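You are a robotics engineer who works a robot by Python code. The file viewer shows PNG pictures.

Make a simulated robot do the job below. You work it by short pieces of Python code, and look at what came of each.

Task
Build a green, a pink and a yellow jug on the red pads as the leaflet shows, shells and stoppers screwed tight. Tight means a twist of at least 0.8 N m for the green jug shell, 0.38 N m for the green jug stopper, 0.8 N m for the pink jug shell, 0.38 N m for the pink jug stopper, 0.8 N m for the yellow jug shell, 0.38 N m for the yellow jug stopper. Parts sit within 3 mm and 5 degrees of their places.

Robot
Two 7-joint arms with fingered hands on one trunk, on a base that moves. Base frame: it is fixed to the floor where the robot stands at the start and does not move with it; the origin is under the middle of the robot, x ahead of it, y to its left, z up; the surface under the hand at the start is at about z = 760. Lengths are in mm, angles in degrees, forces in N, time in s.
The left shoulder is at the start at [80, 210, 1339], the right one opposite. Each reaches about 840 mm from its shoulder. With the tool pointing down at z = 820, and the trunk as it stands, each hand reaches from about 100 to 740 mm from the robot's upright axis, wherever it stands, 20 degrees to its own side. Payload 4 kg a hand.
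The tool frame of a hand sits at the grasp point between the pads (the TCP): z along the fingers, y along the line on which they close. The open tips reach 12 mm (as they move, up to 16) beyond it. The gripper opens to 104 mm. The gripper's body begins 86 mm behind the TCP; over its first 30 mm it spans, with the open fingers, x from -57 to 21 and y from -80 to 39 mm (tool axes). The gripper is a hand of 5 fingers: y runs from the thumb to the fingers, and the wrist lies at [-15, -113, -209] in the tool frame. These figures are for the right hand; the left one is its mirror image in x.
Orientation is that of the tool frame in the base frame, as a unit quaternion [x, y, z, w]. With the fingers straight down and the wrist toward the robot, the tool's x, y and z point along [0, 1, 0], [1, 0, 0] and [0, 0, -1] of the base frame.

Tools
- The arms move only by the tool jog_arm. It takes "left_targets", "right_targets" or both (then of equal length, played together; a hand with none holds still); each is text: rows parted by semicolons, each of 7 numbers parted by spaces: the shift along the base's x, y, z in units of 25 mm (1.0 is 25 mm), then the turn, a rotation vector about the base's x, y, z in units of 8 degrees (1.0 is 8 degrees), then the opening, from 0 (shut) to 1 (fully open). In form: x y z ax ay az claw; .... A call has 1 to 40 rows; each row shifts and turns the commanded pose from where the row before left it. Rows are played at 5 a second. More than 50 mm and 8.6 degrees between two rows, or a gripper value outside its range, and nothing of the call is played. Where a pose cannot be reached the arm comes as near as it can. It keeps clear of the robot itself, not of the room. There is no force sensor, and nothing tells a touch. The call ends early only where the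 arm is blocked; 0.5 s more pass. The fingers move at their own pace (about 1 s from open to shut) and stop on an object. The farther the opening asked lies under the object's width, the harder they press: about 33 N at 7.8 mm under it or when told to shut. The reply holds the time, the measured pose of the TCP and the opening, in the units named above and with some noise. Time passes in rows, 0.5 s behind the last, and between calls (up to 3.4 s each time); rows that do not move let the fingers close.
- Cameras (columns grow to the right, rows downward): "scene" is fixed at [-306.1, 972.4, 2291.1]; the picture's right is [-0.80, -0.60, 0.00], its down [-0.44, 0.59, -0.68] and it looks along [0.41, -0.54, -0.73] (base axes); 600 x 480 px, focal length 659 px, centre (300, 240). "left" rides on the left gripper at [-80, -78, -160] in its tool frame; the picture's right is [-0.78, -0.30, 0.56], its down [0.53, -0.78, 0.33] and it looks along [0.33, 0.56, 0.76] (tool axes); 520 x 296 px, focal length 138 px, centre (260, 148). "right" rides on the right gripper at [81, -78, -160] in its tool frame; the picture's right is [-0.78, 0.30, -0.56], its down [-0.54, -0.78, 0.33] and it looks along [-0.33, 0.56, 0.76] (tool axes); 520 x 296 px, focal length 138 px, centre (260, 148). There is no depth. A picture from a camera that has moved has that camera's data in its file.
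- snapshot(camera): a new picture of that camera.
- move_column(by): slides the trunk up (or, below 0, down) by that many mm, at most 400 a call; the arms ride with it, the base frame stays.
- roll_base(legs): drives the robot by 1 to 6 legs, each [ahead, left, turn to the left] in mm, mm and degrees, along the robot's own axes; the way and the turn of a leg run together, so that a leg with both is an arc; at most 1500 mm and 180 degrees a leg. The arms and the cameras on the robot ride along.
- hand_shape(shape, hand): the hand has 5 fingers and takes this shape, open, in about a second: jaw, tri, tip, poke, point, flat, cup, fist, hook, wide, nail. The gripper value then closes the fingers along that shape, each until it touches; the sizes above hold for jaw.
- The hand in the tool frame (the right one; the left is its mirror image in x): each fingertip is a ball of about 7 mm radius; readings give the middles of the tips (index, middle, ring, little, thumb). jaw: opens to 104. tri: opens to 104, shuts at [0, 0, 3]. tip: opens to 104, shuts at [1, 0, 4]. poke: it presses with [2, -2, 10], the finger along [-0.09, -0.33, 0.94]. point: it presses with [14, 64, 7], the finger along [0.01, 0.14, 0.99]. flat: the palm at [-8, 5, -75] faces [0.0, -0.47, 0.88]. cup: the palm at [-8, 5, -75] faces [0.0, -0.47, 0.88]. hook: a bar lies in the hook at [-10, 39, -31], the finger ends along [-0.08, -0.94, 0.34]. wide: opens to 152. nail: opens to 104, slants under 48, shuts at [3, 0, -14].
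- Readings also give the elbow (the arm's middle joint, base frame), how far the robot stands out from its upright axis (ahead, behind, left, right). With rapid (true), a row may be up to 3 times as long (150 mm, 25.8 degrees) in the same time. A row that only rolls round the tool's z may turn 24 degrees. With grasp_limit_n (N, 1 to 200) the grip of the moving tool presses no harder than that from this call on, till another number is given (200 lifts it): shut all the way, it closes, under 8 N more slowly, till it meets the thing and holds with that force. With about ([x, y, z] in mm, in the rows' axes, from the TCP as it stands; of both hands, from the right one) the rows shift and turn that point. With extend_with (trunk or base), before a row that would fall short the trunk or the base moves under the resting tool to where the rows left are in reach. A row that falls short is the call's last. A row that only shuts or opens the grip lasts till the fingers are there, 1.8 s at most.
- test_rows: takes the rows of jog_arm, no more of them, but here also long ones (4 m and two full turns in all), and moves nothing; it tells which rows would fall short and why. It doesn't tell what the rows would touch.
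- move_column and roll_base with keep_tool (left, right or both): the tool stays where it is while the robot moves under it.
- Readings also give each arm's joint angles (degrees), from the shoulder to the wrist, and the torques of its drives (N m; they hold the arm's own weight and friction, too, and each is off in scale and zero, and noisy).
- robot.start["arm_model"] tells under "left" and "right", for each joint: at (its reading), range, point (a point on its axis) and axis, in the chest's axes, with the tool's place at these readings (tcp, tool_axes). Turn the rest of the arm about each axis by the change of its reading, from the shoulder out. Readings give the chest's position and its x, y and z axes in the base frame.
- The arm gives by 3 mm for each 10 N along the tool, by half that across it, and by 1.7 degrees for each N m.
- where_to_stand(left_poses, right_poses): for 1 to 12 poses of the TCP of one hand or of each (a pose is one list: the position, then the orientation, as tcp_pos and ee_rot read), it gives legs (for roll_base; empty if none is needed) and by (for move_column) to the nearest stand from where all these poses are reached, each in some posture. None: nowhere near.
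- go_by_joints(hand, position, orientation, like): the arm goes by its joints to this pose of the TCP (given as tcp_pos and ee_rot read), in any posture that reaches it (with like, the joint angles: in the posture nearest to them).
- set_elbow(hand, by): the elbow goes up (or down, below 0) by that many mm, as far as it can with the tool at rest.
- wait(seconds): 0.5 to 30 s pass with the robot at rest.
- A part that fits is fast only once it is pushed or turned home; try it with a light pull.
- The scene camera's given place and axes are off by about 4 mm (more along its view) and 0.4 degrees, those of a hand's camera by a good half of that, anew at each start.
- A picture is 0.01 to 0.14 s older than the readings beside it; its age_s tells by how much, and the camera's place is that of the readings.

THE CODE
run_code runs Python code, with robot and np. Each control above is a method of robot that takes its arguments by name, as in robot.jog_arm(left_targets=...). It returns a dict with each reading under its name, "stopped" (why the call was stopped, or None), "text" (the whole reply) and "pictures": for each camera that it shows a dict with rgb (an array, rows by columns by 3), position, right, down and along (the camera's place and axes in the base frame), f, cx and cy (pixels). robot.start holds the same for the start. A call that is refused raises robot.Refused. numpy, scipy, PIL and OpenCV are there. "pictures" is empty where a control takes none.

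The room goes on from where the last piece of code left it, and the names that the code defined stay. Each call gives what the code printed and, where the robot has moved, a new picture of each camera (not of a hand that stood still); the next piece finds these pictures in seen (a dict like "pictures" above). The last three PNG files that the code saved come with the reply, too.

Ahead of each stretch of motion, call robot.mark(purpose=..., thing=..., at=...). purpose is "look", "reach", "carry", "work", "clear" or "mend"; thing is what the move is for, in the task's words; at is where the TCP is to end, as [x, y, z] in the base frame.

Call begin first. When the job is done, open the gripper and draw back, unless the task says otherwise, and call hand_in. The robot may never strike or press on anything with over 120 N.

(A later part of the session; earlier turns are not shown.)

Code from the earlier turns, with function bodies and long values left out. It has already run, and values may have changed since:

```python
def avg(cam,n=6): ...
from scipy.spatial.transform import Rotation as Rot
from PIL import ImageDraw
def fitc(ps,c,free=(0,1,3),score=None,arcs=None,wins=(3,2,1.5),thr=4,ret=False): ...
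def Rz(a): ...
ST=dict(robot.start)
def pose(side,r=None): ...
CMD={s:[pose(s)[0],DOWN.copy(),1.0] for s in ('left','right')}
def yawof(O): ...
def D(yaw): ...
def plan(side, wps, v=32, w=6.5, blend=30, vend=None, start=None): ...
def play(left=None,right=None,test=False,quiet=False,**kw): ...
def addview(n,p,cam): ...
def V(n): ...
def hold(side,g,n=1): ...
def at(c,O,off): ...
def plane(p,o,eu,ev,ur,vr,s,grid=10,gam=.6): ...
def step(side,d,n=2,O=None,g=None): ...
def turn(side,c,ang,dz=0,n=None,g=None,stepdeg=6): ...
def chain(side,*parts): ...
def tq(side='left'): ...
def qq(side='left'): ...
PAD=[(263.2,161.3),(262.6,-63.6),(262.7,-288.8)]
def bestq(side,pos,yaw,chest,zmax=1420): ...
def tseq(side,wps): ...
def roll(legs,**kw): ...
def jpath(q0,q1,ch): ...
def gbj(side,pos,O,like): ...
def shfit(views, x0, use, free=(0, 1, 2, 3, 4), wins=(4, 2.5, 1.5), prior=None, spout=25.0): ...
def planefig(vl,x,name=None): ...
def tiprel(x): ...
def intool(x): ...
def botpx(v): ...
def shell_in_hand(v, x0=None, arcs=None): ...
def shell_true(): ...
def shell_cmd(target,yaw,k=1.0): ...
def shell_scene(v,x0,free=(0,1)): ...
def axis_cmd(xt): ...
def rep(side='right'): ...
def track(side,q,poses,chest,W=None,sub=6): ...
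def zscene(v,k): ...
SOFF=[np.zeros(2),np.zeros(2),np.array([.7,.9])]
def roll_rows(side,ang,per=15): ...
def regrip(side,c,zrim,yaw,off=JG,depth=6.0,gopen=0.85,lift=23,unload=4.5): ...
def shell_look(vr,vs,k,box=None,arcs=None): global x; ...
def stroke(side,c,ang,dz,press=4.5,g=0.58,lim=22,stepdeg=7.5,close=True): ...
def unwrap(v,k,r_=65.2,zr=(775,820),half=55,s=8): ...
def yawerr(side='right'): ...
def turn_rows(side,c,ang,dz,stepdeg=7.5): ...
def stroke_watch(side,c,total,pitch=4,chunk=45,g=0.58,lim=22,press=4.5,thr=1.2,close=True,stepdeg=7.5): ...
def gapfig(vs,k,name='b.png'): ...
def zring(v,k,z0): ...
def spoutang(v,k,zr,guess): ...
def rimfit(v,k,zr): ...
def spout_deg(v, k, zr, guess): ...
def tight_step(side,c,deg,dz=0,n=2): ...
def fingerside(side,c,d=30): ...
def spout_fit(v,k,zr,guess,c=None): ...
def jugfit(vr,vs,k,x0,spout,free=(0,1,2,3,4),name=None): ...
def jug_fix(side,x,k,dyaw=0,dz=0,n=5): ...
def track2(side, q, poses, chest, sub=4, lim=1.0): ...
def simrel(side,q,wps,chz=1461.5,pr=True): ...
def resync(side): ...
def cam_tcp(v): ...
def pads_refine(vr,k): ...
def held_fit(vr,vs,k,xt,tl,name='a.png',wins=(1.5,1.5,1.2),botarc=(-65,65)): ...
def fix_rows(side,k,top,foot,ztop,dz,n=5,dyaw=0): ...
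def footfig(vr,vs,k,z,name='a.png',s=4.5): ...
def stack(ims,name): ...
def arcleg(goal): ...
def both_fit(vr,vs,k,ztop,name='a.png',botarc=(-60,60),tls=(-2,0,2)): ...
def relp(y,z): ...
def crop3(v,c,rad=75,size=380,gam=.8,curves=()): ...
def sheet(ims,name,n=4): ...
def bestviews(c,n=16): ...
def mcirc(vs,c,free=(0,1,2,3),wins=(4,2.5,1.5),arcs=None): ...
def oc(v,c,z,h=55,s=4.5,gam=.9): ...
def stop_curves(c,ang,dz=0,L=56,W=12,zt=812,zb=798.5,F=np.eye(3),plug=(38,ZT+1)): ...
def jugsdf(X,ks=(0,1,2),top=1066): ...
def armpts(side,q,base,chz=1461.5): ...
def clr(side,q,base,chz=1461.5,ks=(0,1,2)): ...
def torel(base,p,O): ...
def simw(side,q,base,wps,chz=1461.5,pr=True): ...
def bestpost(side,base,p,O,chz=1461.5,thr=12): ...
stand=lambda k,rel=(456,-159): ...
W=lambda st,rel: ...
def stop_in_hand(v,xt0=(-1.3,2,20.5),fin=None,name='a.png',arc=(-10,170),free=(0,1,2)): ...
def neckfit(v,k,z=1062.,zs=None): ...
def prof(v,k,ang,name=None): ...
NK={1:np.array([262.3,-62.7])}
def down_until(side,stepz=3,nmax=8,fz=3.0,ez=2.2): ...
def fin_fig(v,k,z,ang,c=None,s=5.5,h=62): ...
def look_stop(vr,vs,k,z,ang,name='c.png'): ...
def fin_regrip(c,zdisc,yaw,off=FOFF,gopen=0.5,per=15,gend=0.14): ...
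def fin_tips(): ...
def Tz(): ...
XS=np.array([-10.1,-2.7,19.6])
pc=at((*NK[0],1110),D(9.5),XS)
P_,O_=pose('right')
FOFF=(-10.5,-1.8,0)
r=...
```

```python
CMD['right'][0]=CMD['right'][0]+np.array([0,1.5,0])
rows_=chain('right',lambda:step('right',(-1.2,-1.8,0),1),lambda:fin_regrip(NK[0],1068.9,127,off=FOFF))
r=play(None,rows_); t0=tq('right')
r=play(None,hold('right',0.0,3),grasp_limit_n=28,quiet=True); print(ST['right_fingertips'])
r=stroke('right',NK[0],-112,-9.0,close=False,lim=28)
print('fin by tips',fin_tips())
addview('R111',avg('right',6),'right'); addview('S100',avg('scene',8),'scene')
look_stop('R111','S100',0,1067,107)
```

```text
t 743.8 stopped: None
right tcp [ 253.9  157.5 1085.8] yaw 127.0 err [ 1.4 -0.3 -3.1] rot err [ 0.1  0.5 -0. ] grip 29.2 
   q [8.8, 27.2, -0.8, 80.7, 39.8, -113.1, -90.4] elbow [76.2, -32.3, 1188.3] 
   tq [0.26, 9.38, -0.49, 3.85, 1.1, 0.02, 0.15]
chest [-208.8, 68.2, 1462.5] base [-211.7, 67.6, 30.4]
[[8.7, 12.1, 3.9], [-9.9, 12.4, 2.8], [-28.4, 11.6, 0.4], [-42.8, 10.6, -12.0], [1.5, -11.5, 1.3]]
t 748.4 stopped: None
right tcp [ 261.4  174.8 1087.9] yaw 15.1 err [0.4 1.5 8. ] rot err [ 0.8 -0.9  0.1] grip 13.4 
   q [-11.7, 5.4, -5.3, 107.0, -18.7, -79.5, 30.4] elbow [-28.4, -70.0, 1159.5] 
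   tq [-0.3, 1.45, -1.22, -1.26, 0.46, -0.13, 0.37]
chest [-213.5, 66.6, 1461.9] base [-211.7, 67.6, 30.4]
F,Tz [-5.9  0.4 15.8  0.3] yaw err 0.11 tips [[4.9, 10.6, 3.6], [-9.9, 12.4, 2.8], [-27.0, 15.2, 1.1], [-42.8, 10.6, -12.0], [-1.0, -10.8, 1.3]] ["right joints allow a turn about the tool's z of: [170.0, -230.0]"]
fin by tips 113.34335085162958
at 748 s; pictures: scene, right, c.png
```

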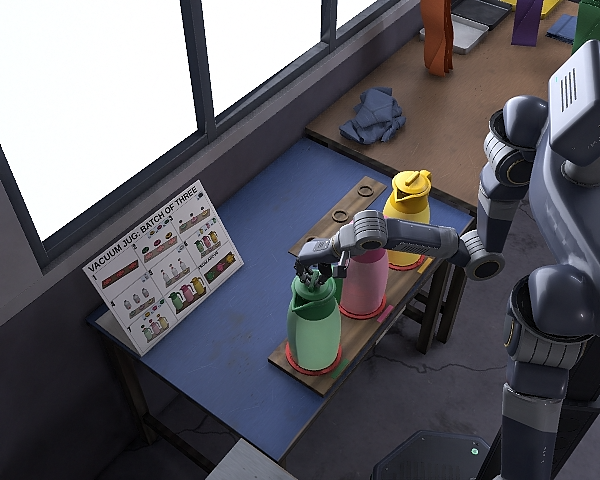

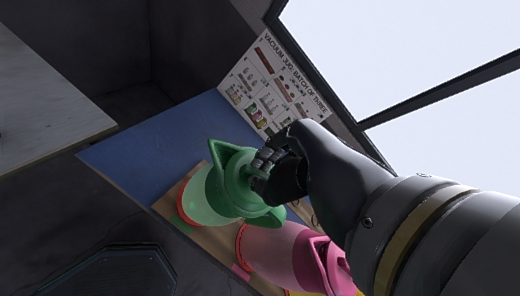

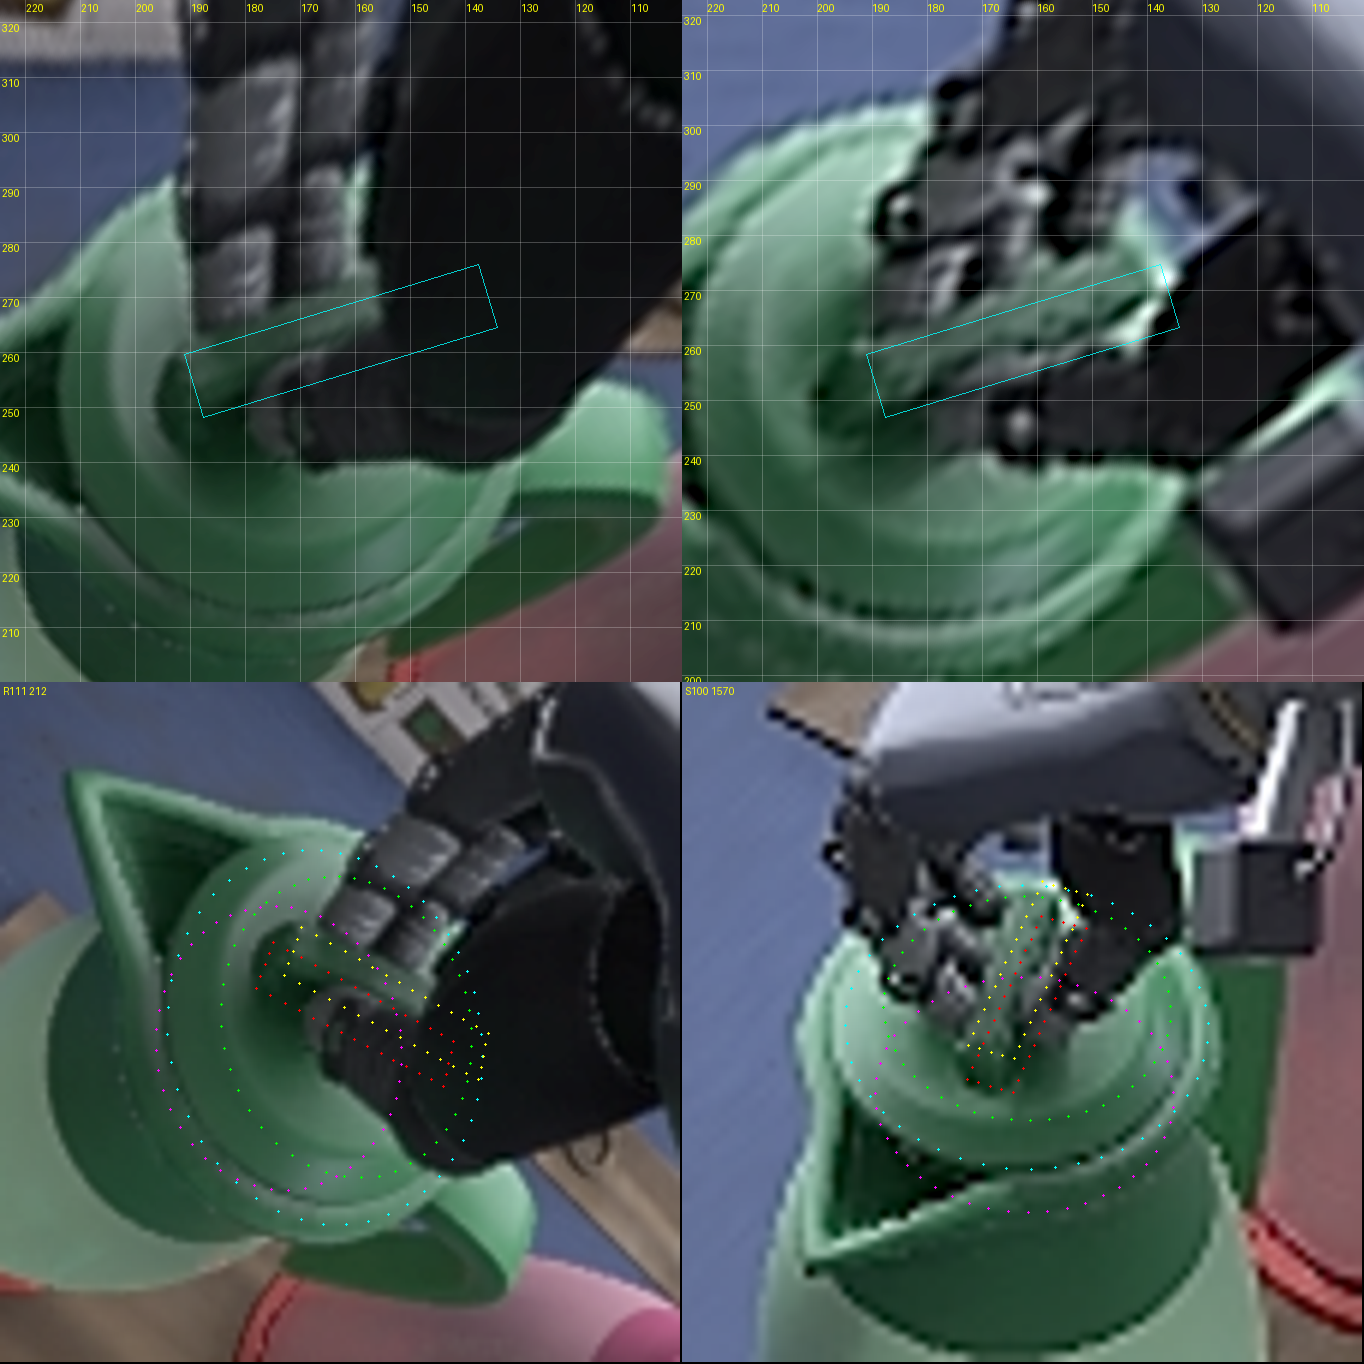

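```python
cc=NK[0]+[-2,-1.3]
rows_=[[a+np.array([-2,-1.3,-1])*(i+1)/3,b_,c_] for i,(a,b_,c_) in enumerate(turn('right',NK[0],-14,n=3))]
r=play(None,rows_,quiet=True); rep('right'); print('fin',fin_tips(),ST['right_joint torques'])
for i in range(4):
    if Tz()>0.72 and yawerr('right')>1.0: break
    tight_step('right',cc,7,dz=0,n=2); print('fin',fin_tips(),'Tz %.2f'%Tz())
addview('R112',avg('right',6),'right'); addview('S101',avg('scene',8),'scene')
look_stop('R112','S101',0,1066.5,93); sheet([spout_fit('R112',0,1058,90),spout_fit('S101',0,1058,90,np.array(PAD[0])+SOFF[0])],'b.png',2); print(zring('S101',0,790))
```

```text
F,Tz [-5.6  1.4 16.1  0.3] yaw err 0.13 tips [[6.1, 9.8, 2.9], [-9.9, 12.4, 2.8], [-28.0, 18.0, 1.2], [-42.8, 10.6, -12.0], [-4.0, -13.0, 0.7]] ["right joints allow a turn about the tool's z of: [160.0, -250.0]"]
fin 104.73025089295227 [0.07, 1.78, -0.54, -1.36, 0.82, -0.23, 0.42]
yaw -5.4 err 0.57 pos err [-1.6  0.9  8.6] z 1087.5 tq [0.45, 2.38, -0.49, -0.56, 0.5, 0.02, 0.51] F [-5.8  2.3 14.1  0.4] grip 13.3 [[7.1, 6.7, 2.6], [-9.8, 14.2, 2.8], [-26.5, 20.0, 1.0], [-42.8, 10.6, -12.0], [-6.1, -13.1, 1.1]] None
fin 106.16645203648275 Tz 0.41
yaw -12.3 err 0.66 pos err [-1.7  1.9  7.8] z 1086.7 tq [0.94, 2.59, -0.03, -0.5, 0.2, -0.05, 0.53] F [-5.7  4.  13.7  0.4] grip 13.2 [[5.9, 6.6, 1.6], [-9.8, 14.2, 2.8], [-26.4, 22.2, 0.9], [-42.8, 10.6, -12.0], [-7.9, -12.2, 1.3]] None
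fin 103.43527197208638 Tz 0.44
yaw -19.4 err 0.62 pos err [-1.   3.   7.3] z 1086.2 tq [1.64, 2.31, 0.67, -0.42, -0.23, -0.53, 0.53] F [-3.8  6.6 12.7  0.5] grip 13.3 [[3.8, 6.2, 1.5], [-9.8, 14.2, 2.8], [-26.4, 23.8, 1.0], [-42.8, 10.6, -12.0], [-8.2, -13.0, 1.3]] None
fin 100.84548336576748 Tz 0.52
yaw -26.0 err 1.01 pos err [-1.6  3.7  7.6] z 1086.5 tq [2.51, 2.01, 1.14, -0.9, 0.01, -0.64, 0.48] F [-3.6  7.9 14.5  0.5] grip 12.5 [[5.9, 5.5, 1.2], [-11.0, 15.0, 2.8], [-26.4, 23.8, 1.0], [-42.8, 10.6, -12.0], [-8.2, -13.0, 1.3]] None
fin 93.53884551558075 Tz 0.47
788.6
at 753 s; pictures: scene, right, c.png, b.png
```

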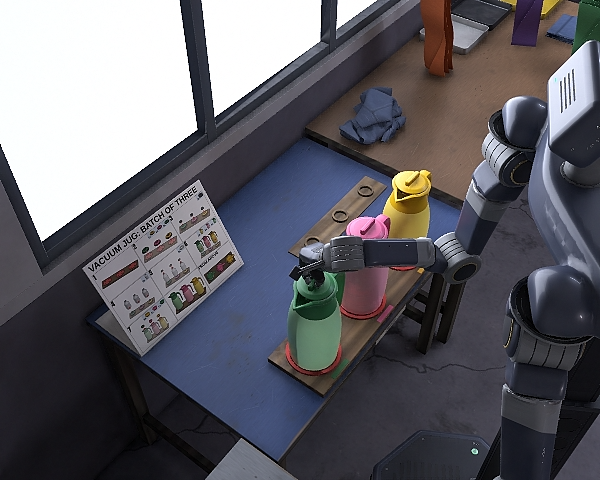

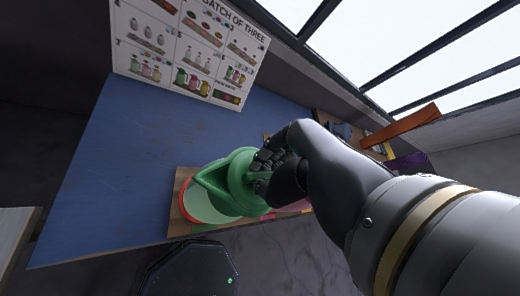

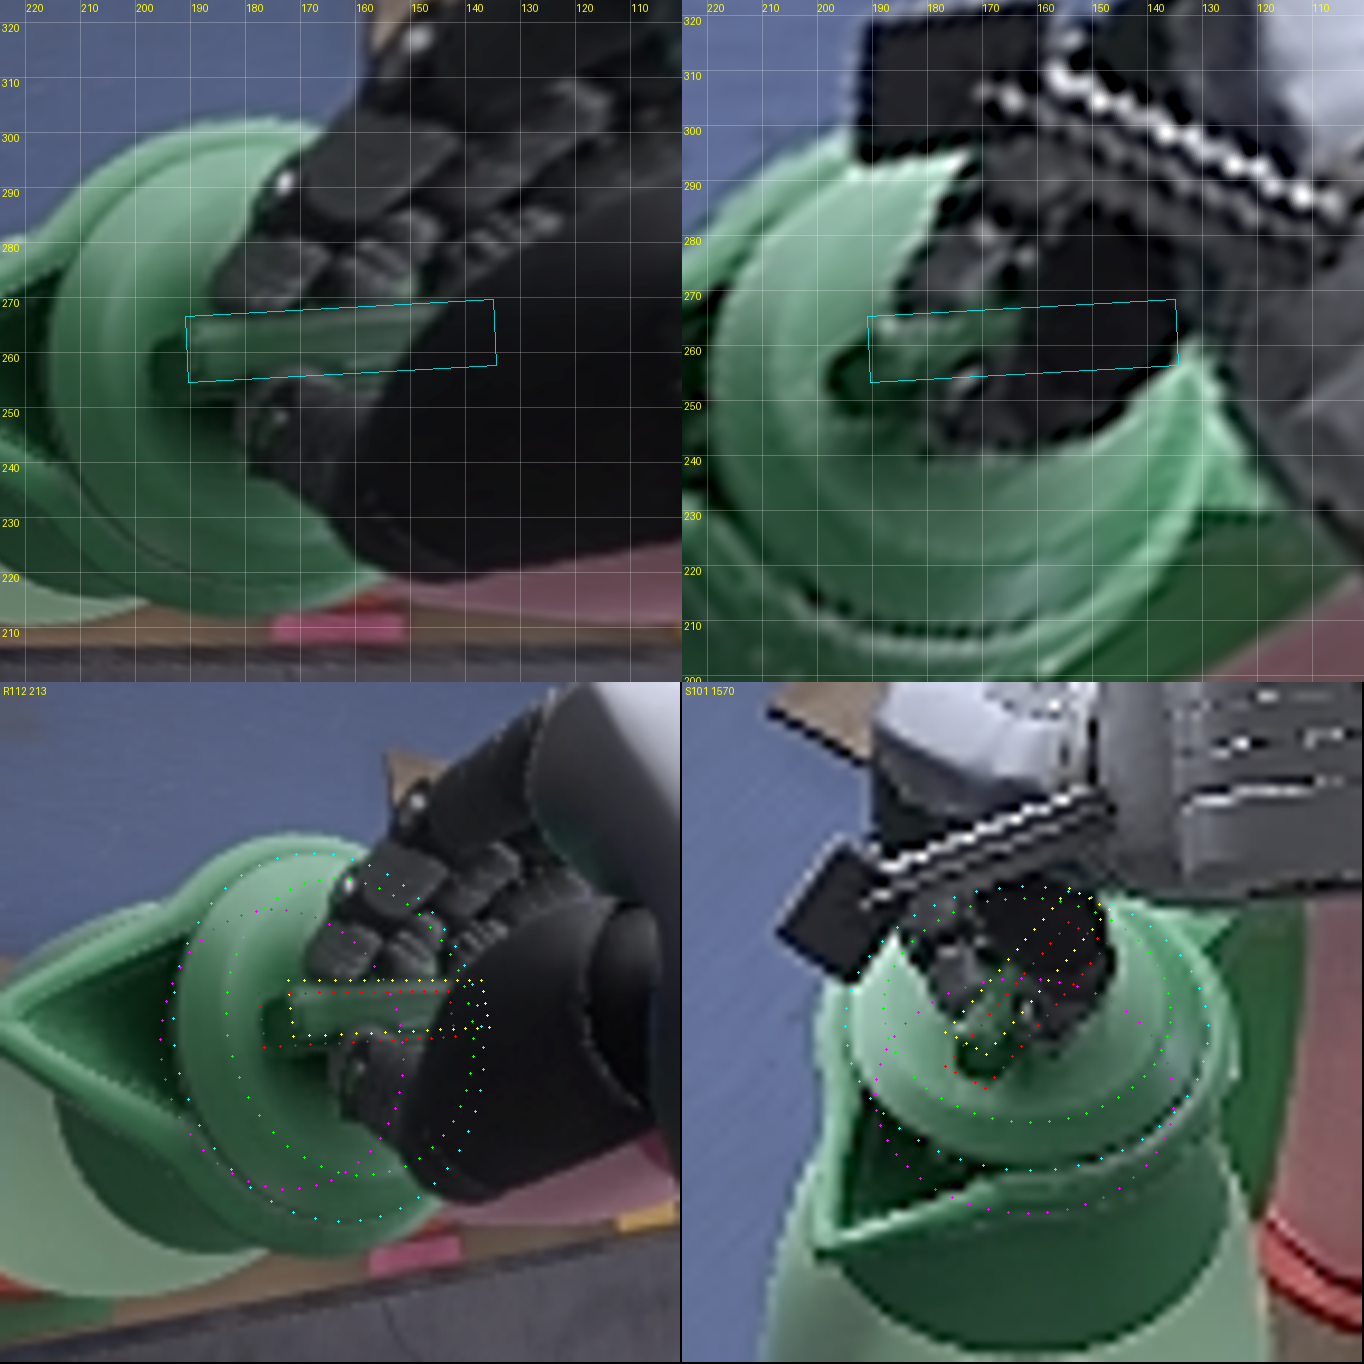

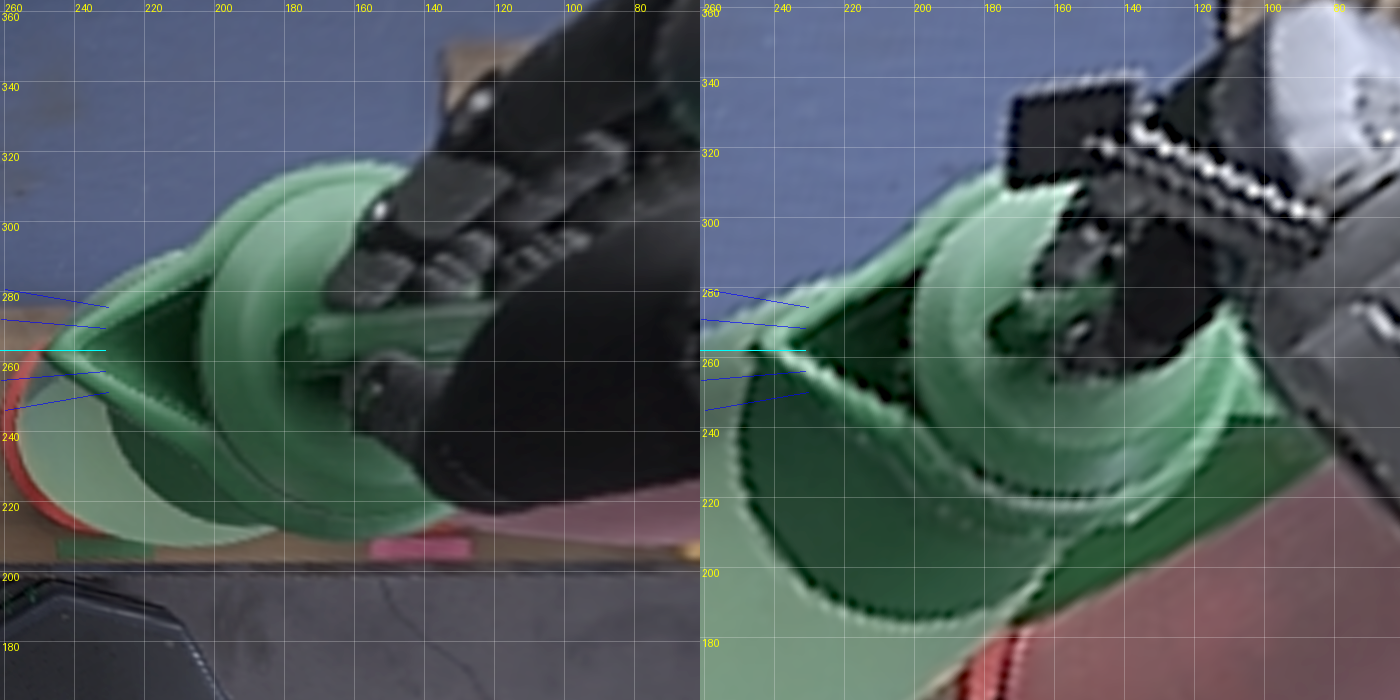

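```python
r=play(None,step('right',(-0.5,1.8,-7),2),quiet=True); cc=cc+[-0.5,1.8]; rep('right')
tight_step('right',cc,7,dz=0,n=2); print('fin',fin_tips(),'Tz %.2f'%Tz())
addview('R113',avg('right',6),'right'); addview('S102',avg('scene',8),'scene')
sheet([spout_fit('R113',0,1058,90),spout_fit('S102',0,1058,90,np.array(PAD[0])+SOFF[0]),fin_fig('R113',0,1088,92),spout_fit('S100',0,1058,90,np.array(PAD[0])+SOFF[0])],'b.png',2); print(zring('S102',0,790))
```

```text
F,Tz [-5.4  5.3 23.   0.5] yaw err 0.44 tips [[7.3, 4.4, 0.5], [-10.1, 13.8, 2.4], [-25.9, 23.6, -0.6], [-42.8, 10.6, -12.0], [-10.1, -13.1, 0.1]] ["right joints allow a turn about the tool's z of: [130.0, -270.0]"]
yaw -33.1 err 0.87 pos err [-1.8  3.9 12.7] z 1084.6 tq [1.72, -0.96, 1.41, -3.28, 1.51, -0.59, 0.58] F [-4.3  5.8 23.7  0.6] grip 14.1 [[6.7, 3.1, 0.0], [-10.3, 14.0, 3.5], [-25.1, 26.9, 0.0], [-42.8, 10.6, -12.0], [-12.1, -12.0, -0.8]] None
fin 93.584019069858 Tz 0.63
788.5
at 754 s; pictures: scene, right, b.png
```

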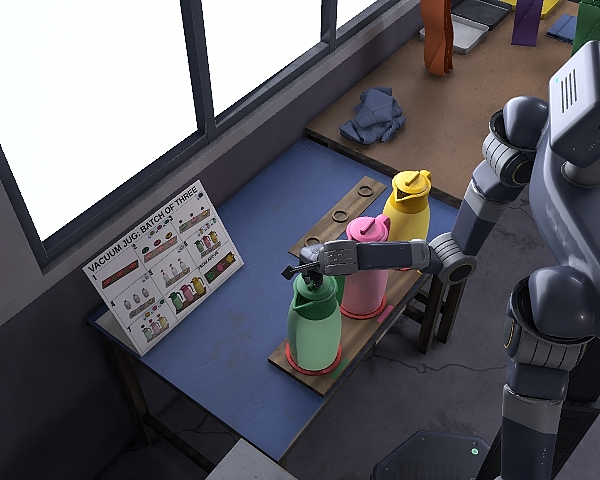

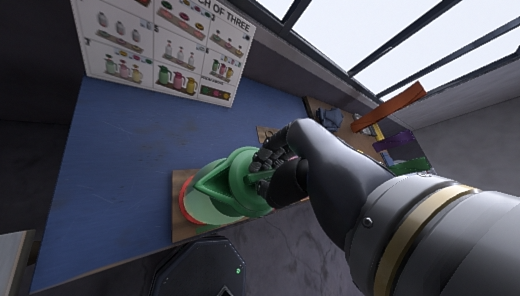

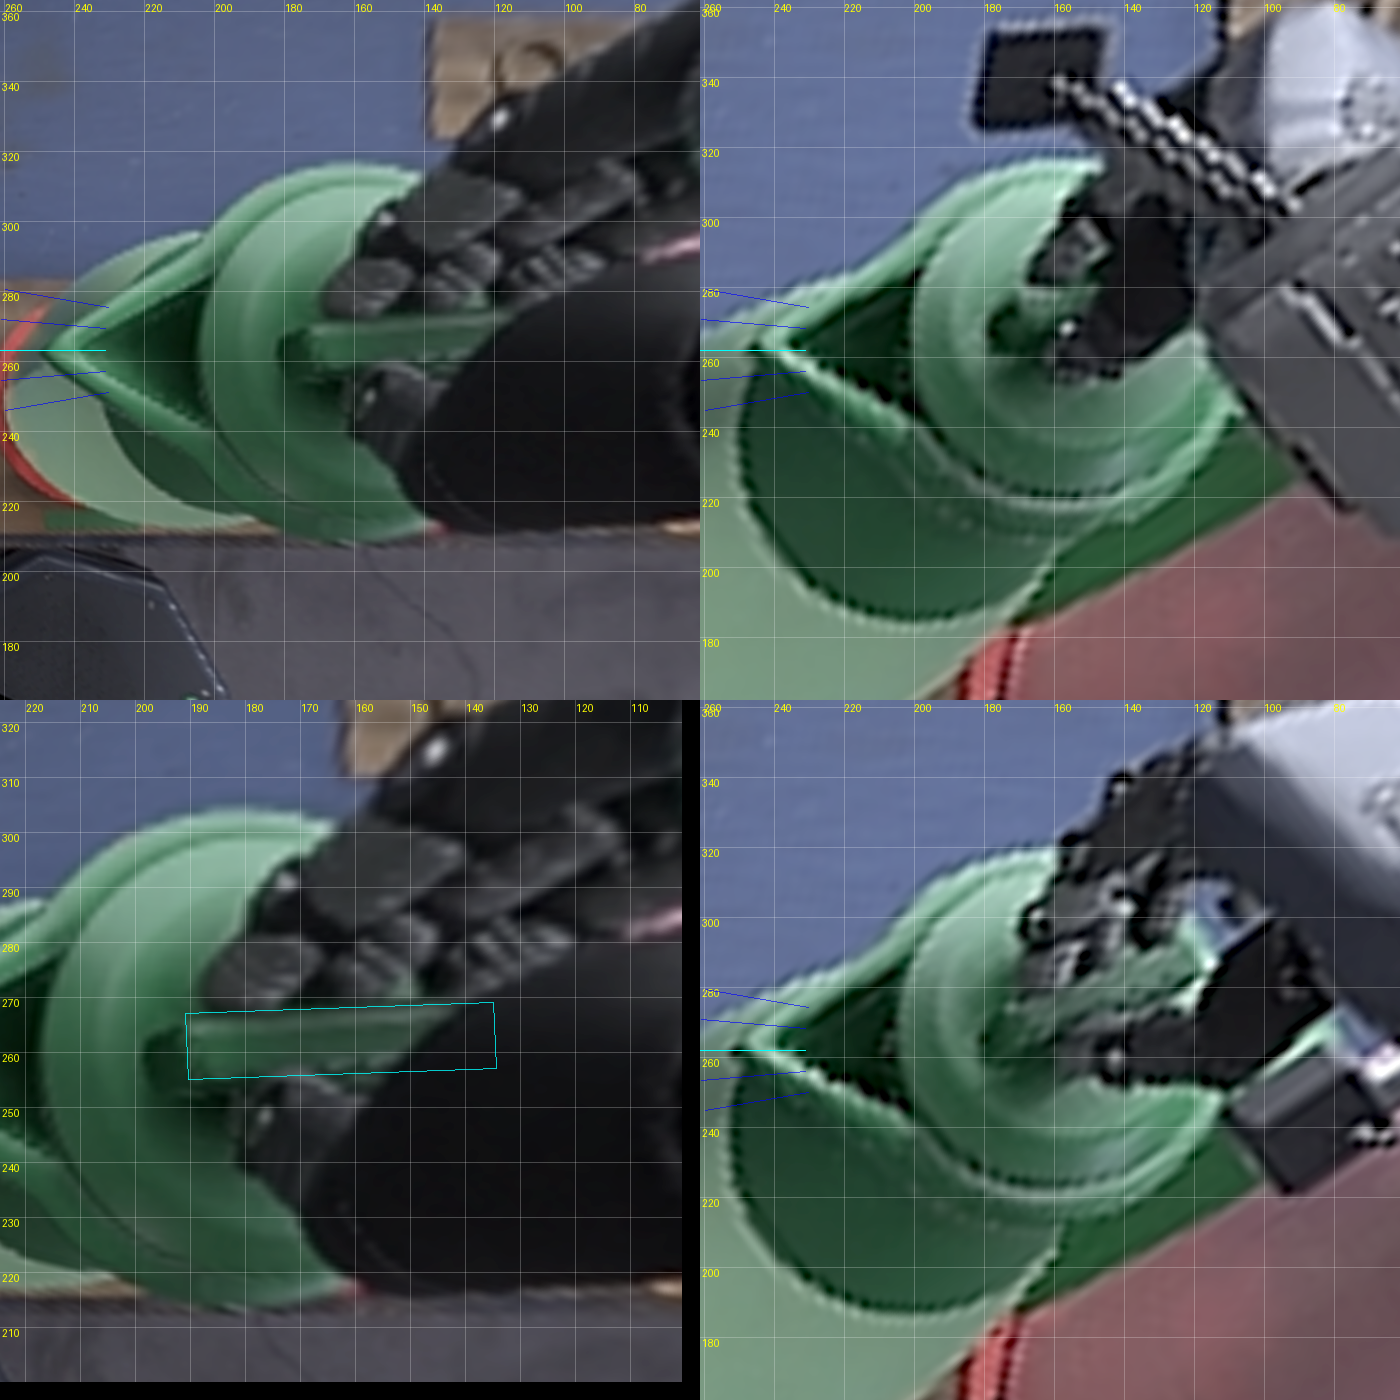

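```python
tight_step('right',cc,8,dz=0,n=2); print('fin',fin_tips(),'Tz %.2f'%Tz())
addview('R114',avg('right',6),'right'); addview('S103',avg('scene',8),'scene')
sheet([spout_fit('R114',0,1058,90),spout_fit('S103',0,1058,90,np.array(PAD[0])+SOFF[0]),fin_fig('R114',0,1088,92),fin_fig('R113',0,1088,92)],'b.png',2); print(zring('S103',0,790))
```

```text
yaw -40.7 err 1.29 pos err [ 0.4  5.6 11.8] z 1083.7 tq [2.86, -1.43, 1.84, -3.1, 1.17, -1.26, 0.48] F [-0.7  8.6 22.1  0.6] grip 14.2 [[6.3, -0.5, -0.6], [-10.3, 14.0, 3.5], [-25.2, 28.4, -0.6], [-42.8, 10.6, -12.0], [-16.5, -11.9, -1.3]] None
fin 91.78936430563022 Tz 0.62
788.6
at 755 s; pictures: scene, right, b.png
```

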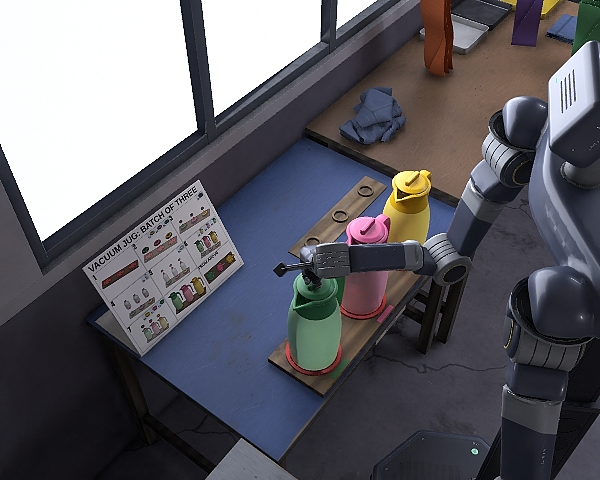

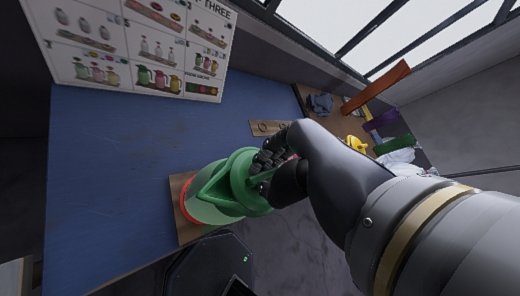

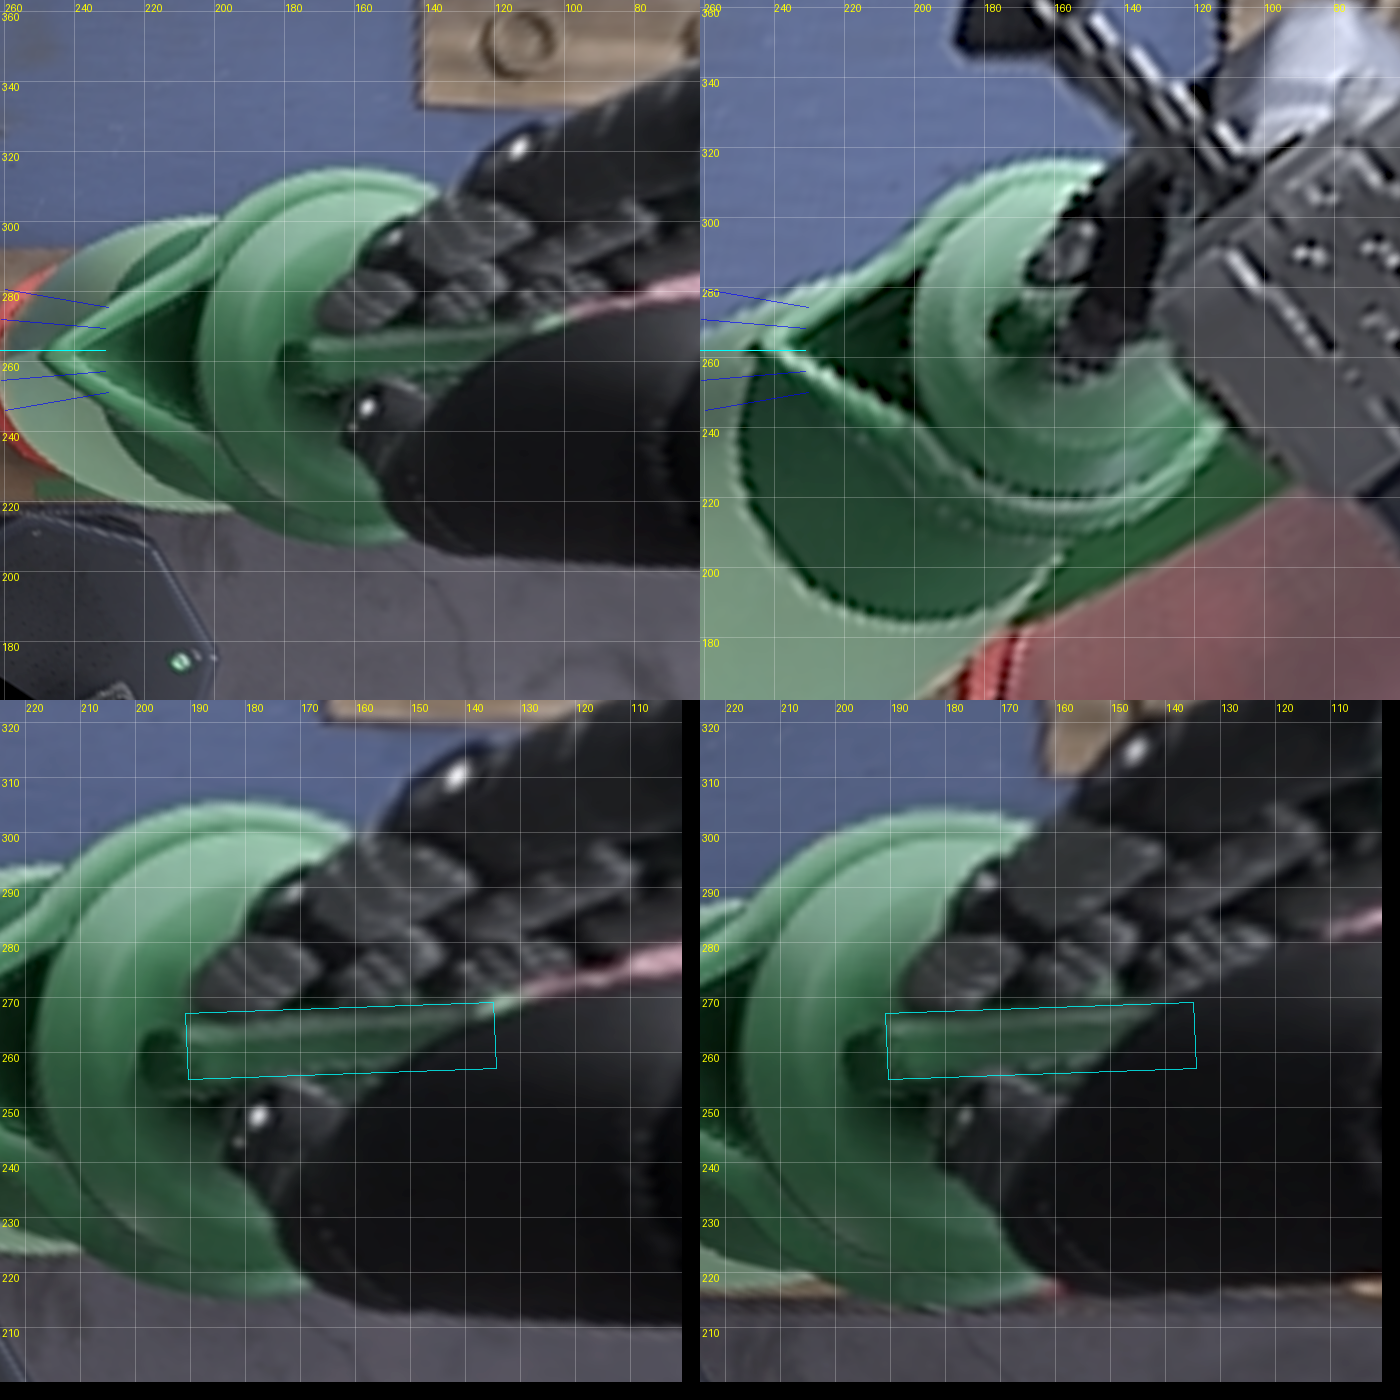

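```python
r=robot.snapshot(camera='right'); print([k for k in r.keys()]); print(r['text'][:600])
def avgtq(n=25):
    T=[];Y=[]
    for i in range(n):
        r=robot.snapshot(camera='right')
        if 'right_joint torques' in r: T.append(r['right_joint torques']); Y.append(yawof(Rot.from_quat(r['right_ee_rot']).as_matrix()))
    return (np.mean(T,0),np.std(T,0),np.mean(Y)) if T else None
TW=avgtq(); print(TW, yawof(CMD['right'][1]), qq('right'))
```

```text
['stopped', 'text', 'taken', 'pictures']
taken
None -41.999999999999986 [ -22.    22.4   -5.6   86.1  -38.1 -109.3   85.5]
at 755 s; pictures: none, as the robot has not moved
```

```python
rows_=chain('right',lambda:turn('right',cc,14,dz=2,n=3),lambda:turn('right',cc,13,dz=8.5,n=3))
r=play(None,rows_,quiet=True)
P_,O_=pose('right'); print('yaw %.1f err %.2f'%(yawof(O_),yawerr('right')),np.round(P_-CMD['right'][0],1),ST['right_joint torques'],ST['right_grip_width']); rep('right'); print('fin',fin_tips())
addview('R115',avg('right',6),'right'); addview('S104',avg('scene',8),'scene')
sheet([spout_fit('R115',0,1058,90),spout_fit('S104',0,1058,90,np.array(PAD[0])+SOFF[0]),fin_fig('R115',0,1088,92),fin_fig('S104',0,1088,92,NK[0]+SOFF[0])],'b.png',2); print(zring('S104',0,790))
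```

```text
yaw -15.3 err -0.27 [-0.3  2.2  4.2] [1.43, 2.91, -0.16, 1.33, -0.44, -0.2, 0.06] 13.7
F,Tz [-2.3  6.5  7.8 -0.1] yaw err -0.27 tips [[4.7, 7.3, 1.7], [-11.3, 13.3, 2.3], [-27.5, 20.9, -1.2], [-42.8, 10.6, -12.0], [-8.6, -12.0, 0.0]] ["right joints allow a turn about the tool's z of: [140.0, -260.0]"]
fin 97.62494761109696
790.5
at 757 s; pictures: scene, right, b.png
```

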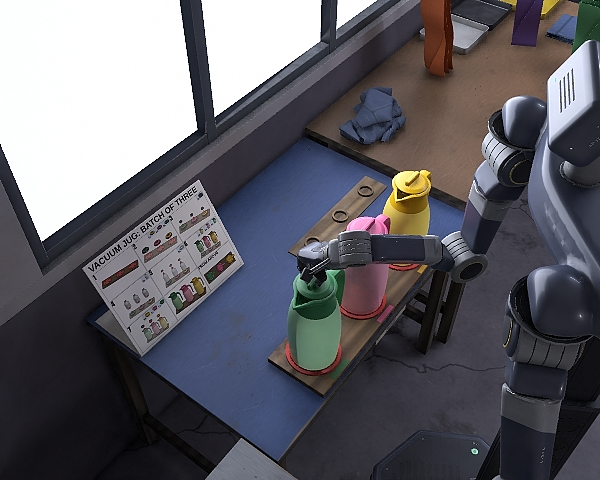

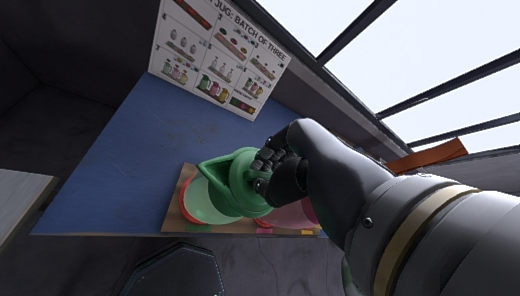

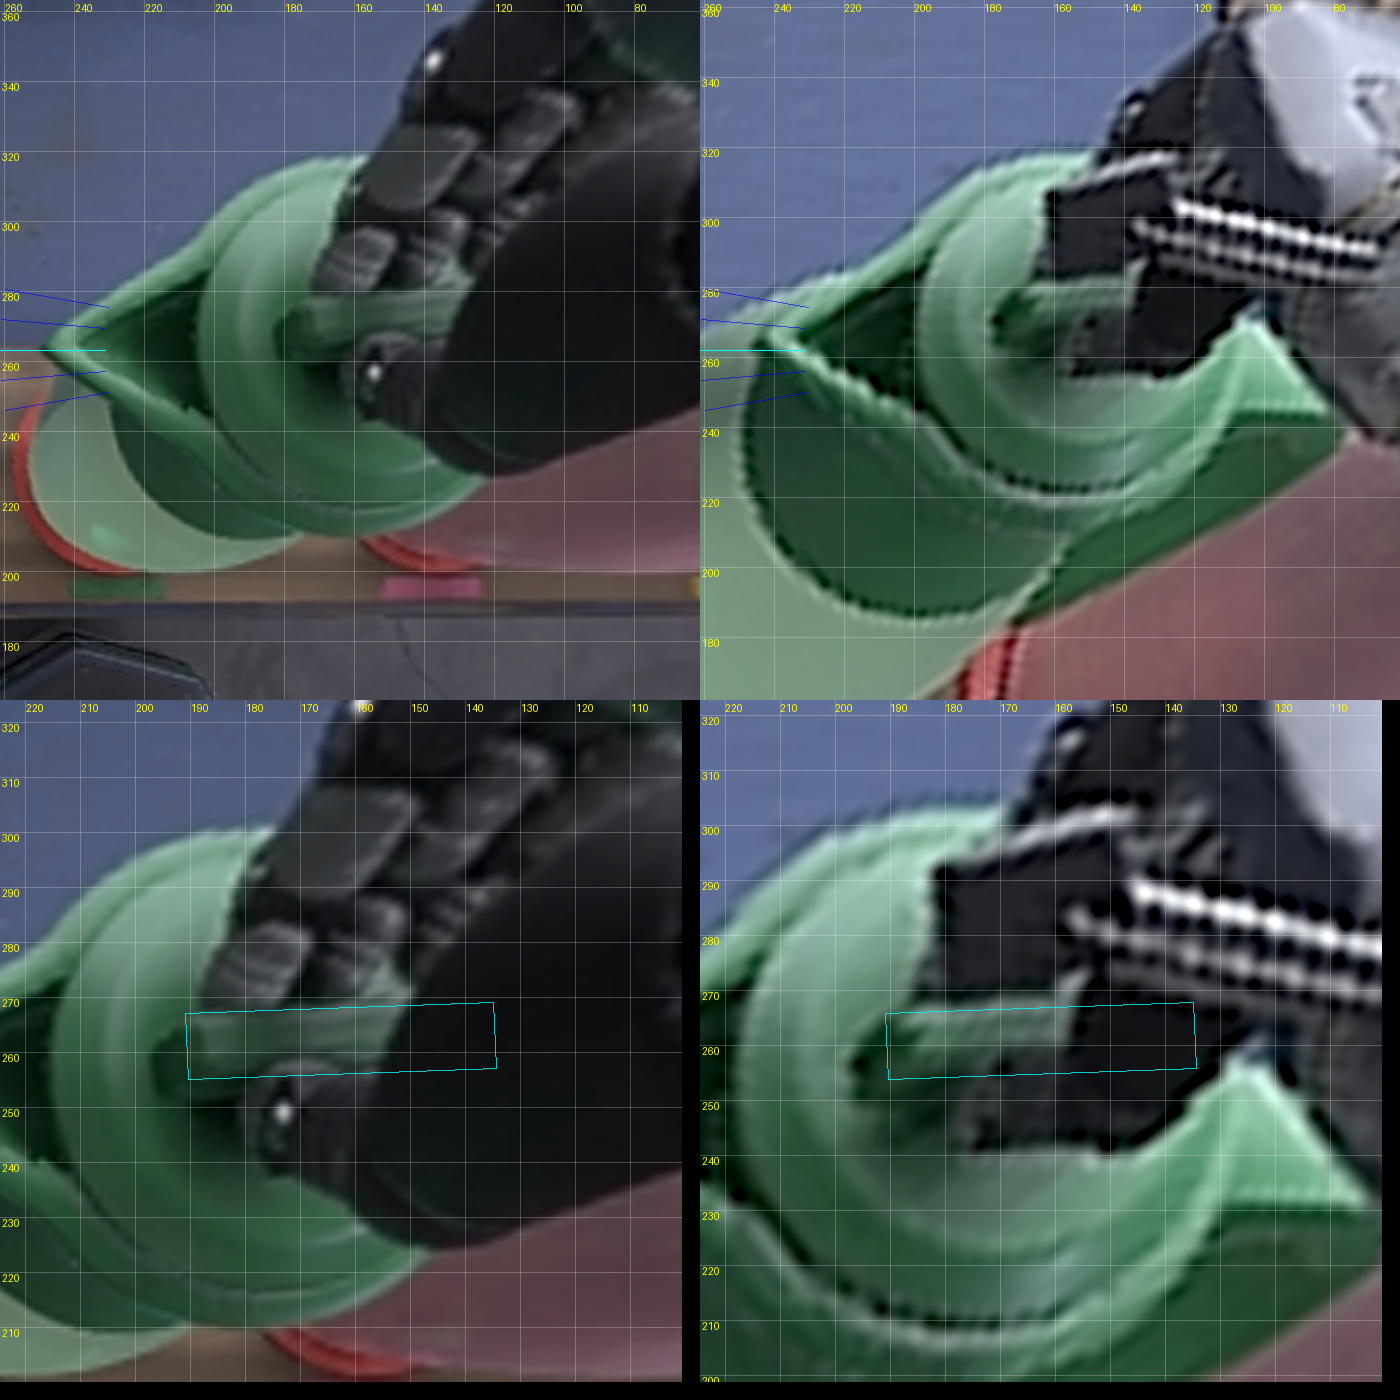

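```python
def relfig(v,k,zd,fin,sp,c=None):
    p=V(v); c=np.array(NK[k] if c is None else c,float); s=4.6; h=54
    # left: spout at its own height, right: fin top at its own height; both turned so that the guess lies level
    out=[]
    for z,a,u0,u1 in ((1060,sp,30,100),(zd+20.5,fin,-35,35)):
        u=np.array([np.cos(np.radians(a)),np.sin(np.radians(a)),0]); w=np.array([-u[1],u[0],0])
        im=plane(p,np.r_[c,z],u,w,(u0,u1),(-22,22),7,gam=.6); d=ImageDraw.Draw(im,'RGBA'); d.line([(0,154),(490,154)],fill=(0,255,255,200)); d.text((200,5),'%s %d'%(v,a),fill=(255,255,255,255)); out.append(im)
    return out
ims=relfig('R108',0,1078.6,93,93,(261.3,163.5))+relfig('R114',0,1066.3,93,90)+relfig('R115',0,1066.3,93,90)+relfig('R109',0,1070.2,38,93)
sheet(ims,'a.png',2)
ims=relfig('R85',1,1070.5,93,93)+relfig('R91',1,1066.3,91,93)+relfig('R96',2,1070.8,88,89)+relfig('R103',2,1066.3,89,89)
sheet(ims,'b.png',2)
```

```text
at 757 s; pictures: a.png, b.png
```

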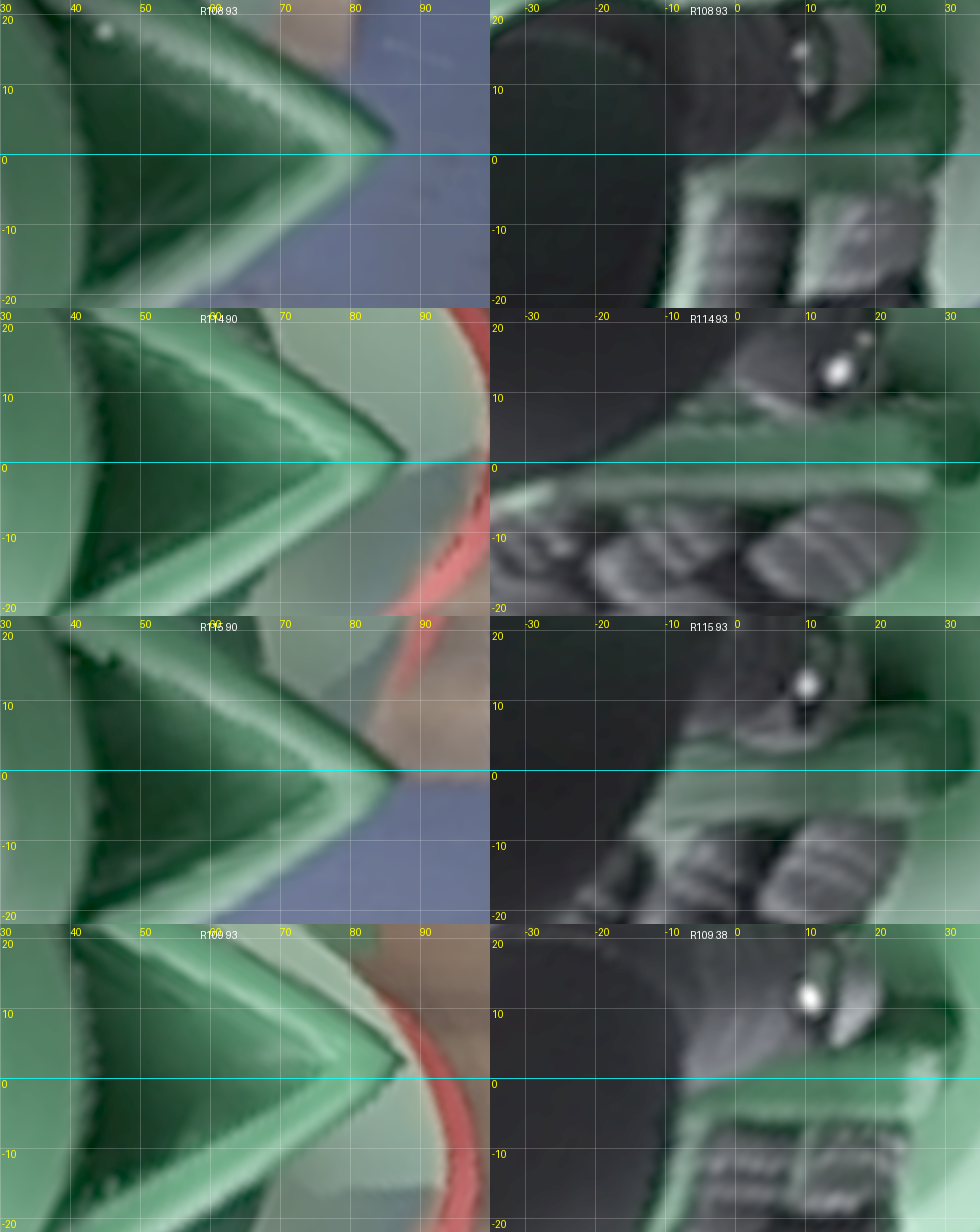

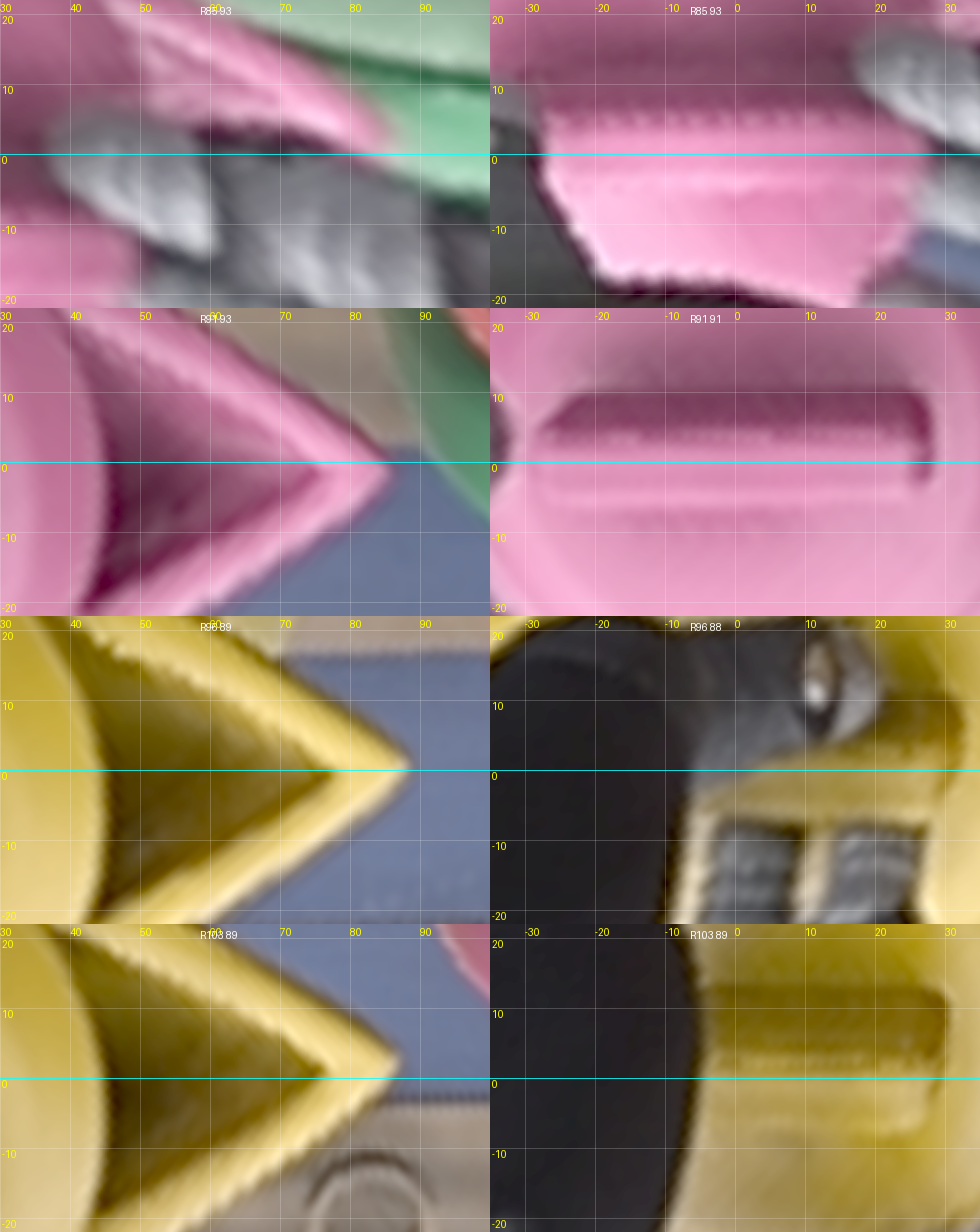

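```python
robot.mark(purpose='work',thing='green jug stopper',at=[269,171,1084])
rows_=chain('right',lambda:turn('right',cc,-8,dz=-9.5,n=2),lambda:turn('right',cc,-16,dz=-0.5,n=3))
r=play(None,rows_,quiet=True,grasp_limit_n=45)
P_,O_=pose('right'); print('yaw %.1f err %.2f'%(yawof(O_),yawerr('right')),np.round(P_-CMD['right'][0],1),ST['right_joint torques'],ST['right_grip_width']); rep('right'); print('fin',fin_tips())
for i in range(2):
    if Tz()>0.9 or fin_tips()<86: break
    tight_step('right',cc,6.5,dz=0,n=2); print('fin',fin_tips(),'Tz %.2f'%Tz())
addview('R116',avg('right',6),'right'); addview('S105',avg('scene',8),'scene')
sheet(relfig('R116',0,1066.3,93,90)+relfig('R114',0,1066.3,93,90),'a.png',2); print(zring('S105',0,790))
sheet([spout_fit('R116',0,1058,90),spout_fit('S105',0,1058,90,np.array(PAD[0])+SOFF[0])],'b.png',2)
```

```text
yaw -38.2 err 0.80 [ 2.4  6.  12.1] [1.98, -1.98, 1.4, -2.27, 1.17, -1.75, 0.41] 12.5
F,Tz [ 2.1  7.3 19.2  0.6] yaw err 0.80 tips [[4.6, 0.1, -0.9], [-10.0, 13.0, 2.0], [-24.9, 26.1, 0.3], [-42.8, 10.6, -12.0], [-17.5, -11.1, -1.3]] ["right joints allow a turn about the tool's z of: [120.0, -280.0]"]
fin 93.18079535381457
yaw -44.3 err 1.19 pos err [ 3.   5.4 12.2] z 1084.6 tq [1.88, -2.12, 1.56, -2.52, 1.76, -1.99, 0.42] F [ 3.9  6.2 20.2  0.7] grip 12.3 [[5.2, -2.0, -2.0], [-10.0, 13.0, 2.0], [-24.3, 28.1, -0.4], [-42.8, 10.6, -12.0], [-17.9, -10.7, -1.3]] None
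fin 91.24690945739484 Tz 0.72
yaw -50.9 err 1.15 pos err [ 2.7  5.3 12.5] z 1084.9 tq [1.75, -2.77, 1.42, -2.6, 2.09, -2.24, 0.36] F [ 6.   5.7 20.7  0.7] grip 12.4 [[4.5, -2.9, -3.4], [-10.0, 14.6, 1.7], [-23.9, 29.2, -0.2], [-42.8, 10.6, -12.0], [-20.3, -10.7, -2.2]] None
fin 87.65339890799982 Tz 0.73
792.4
at 759 s; pictures: scene, right, a.png, b.png
```

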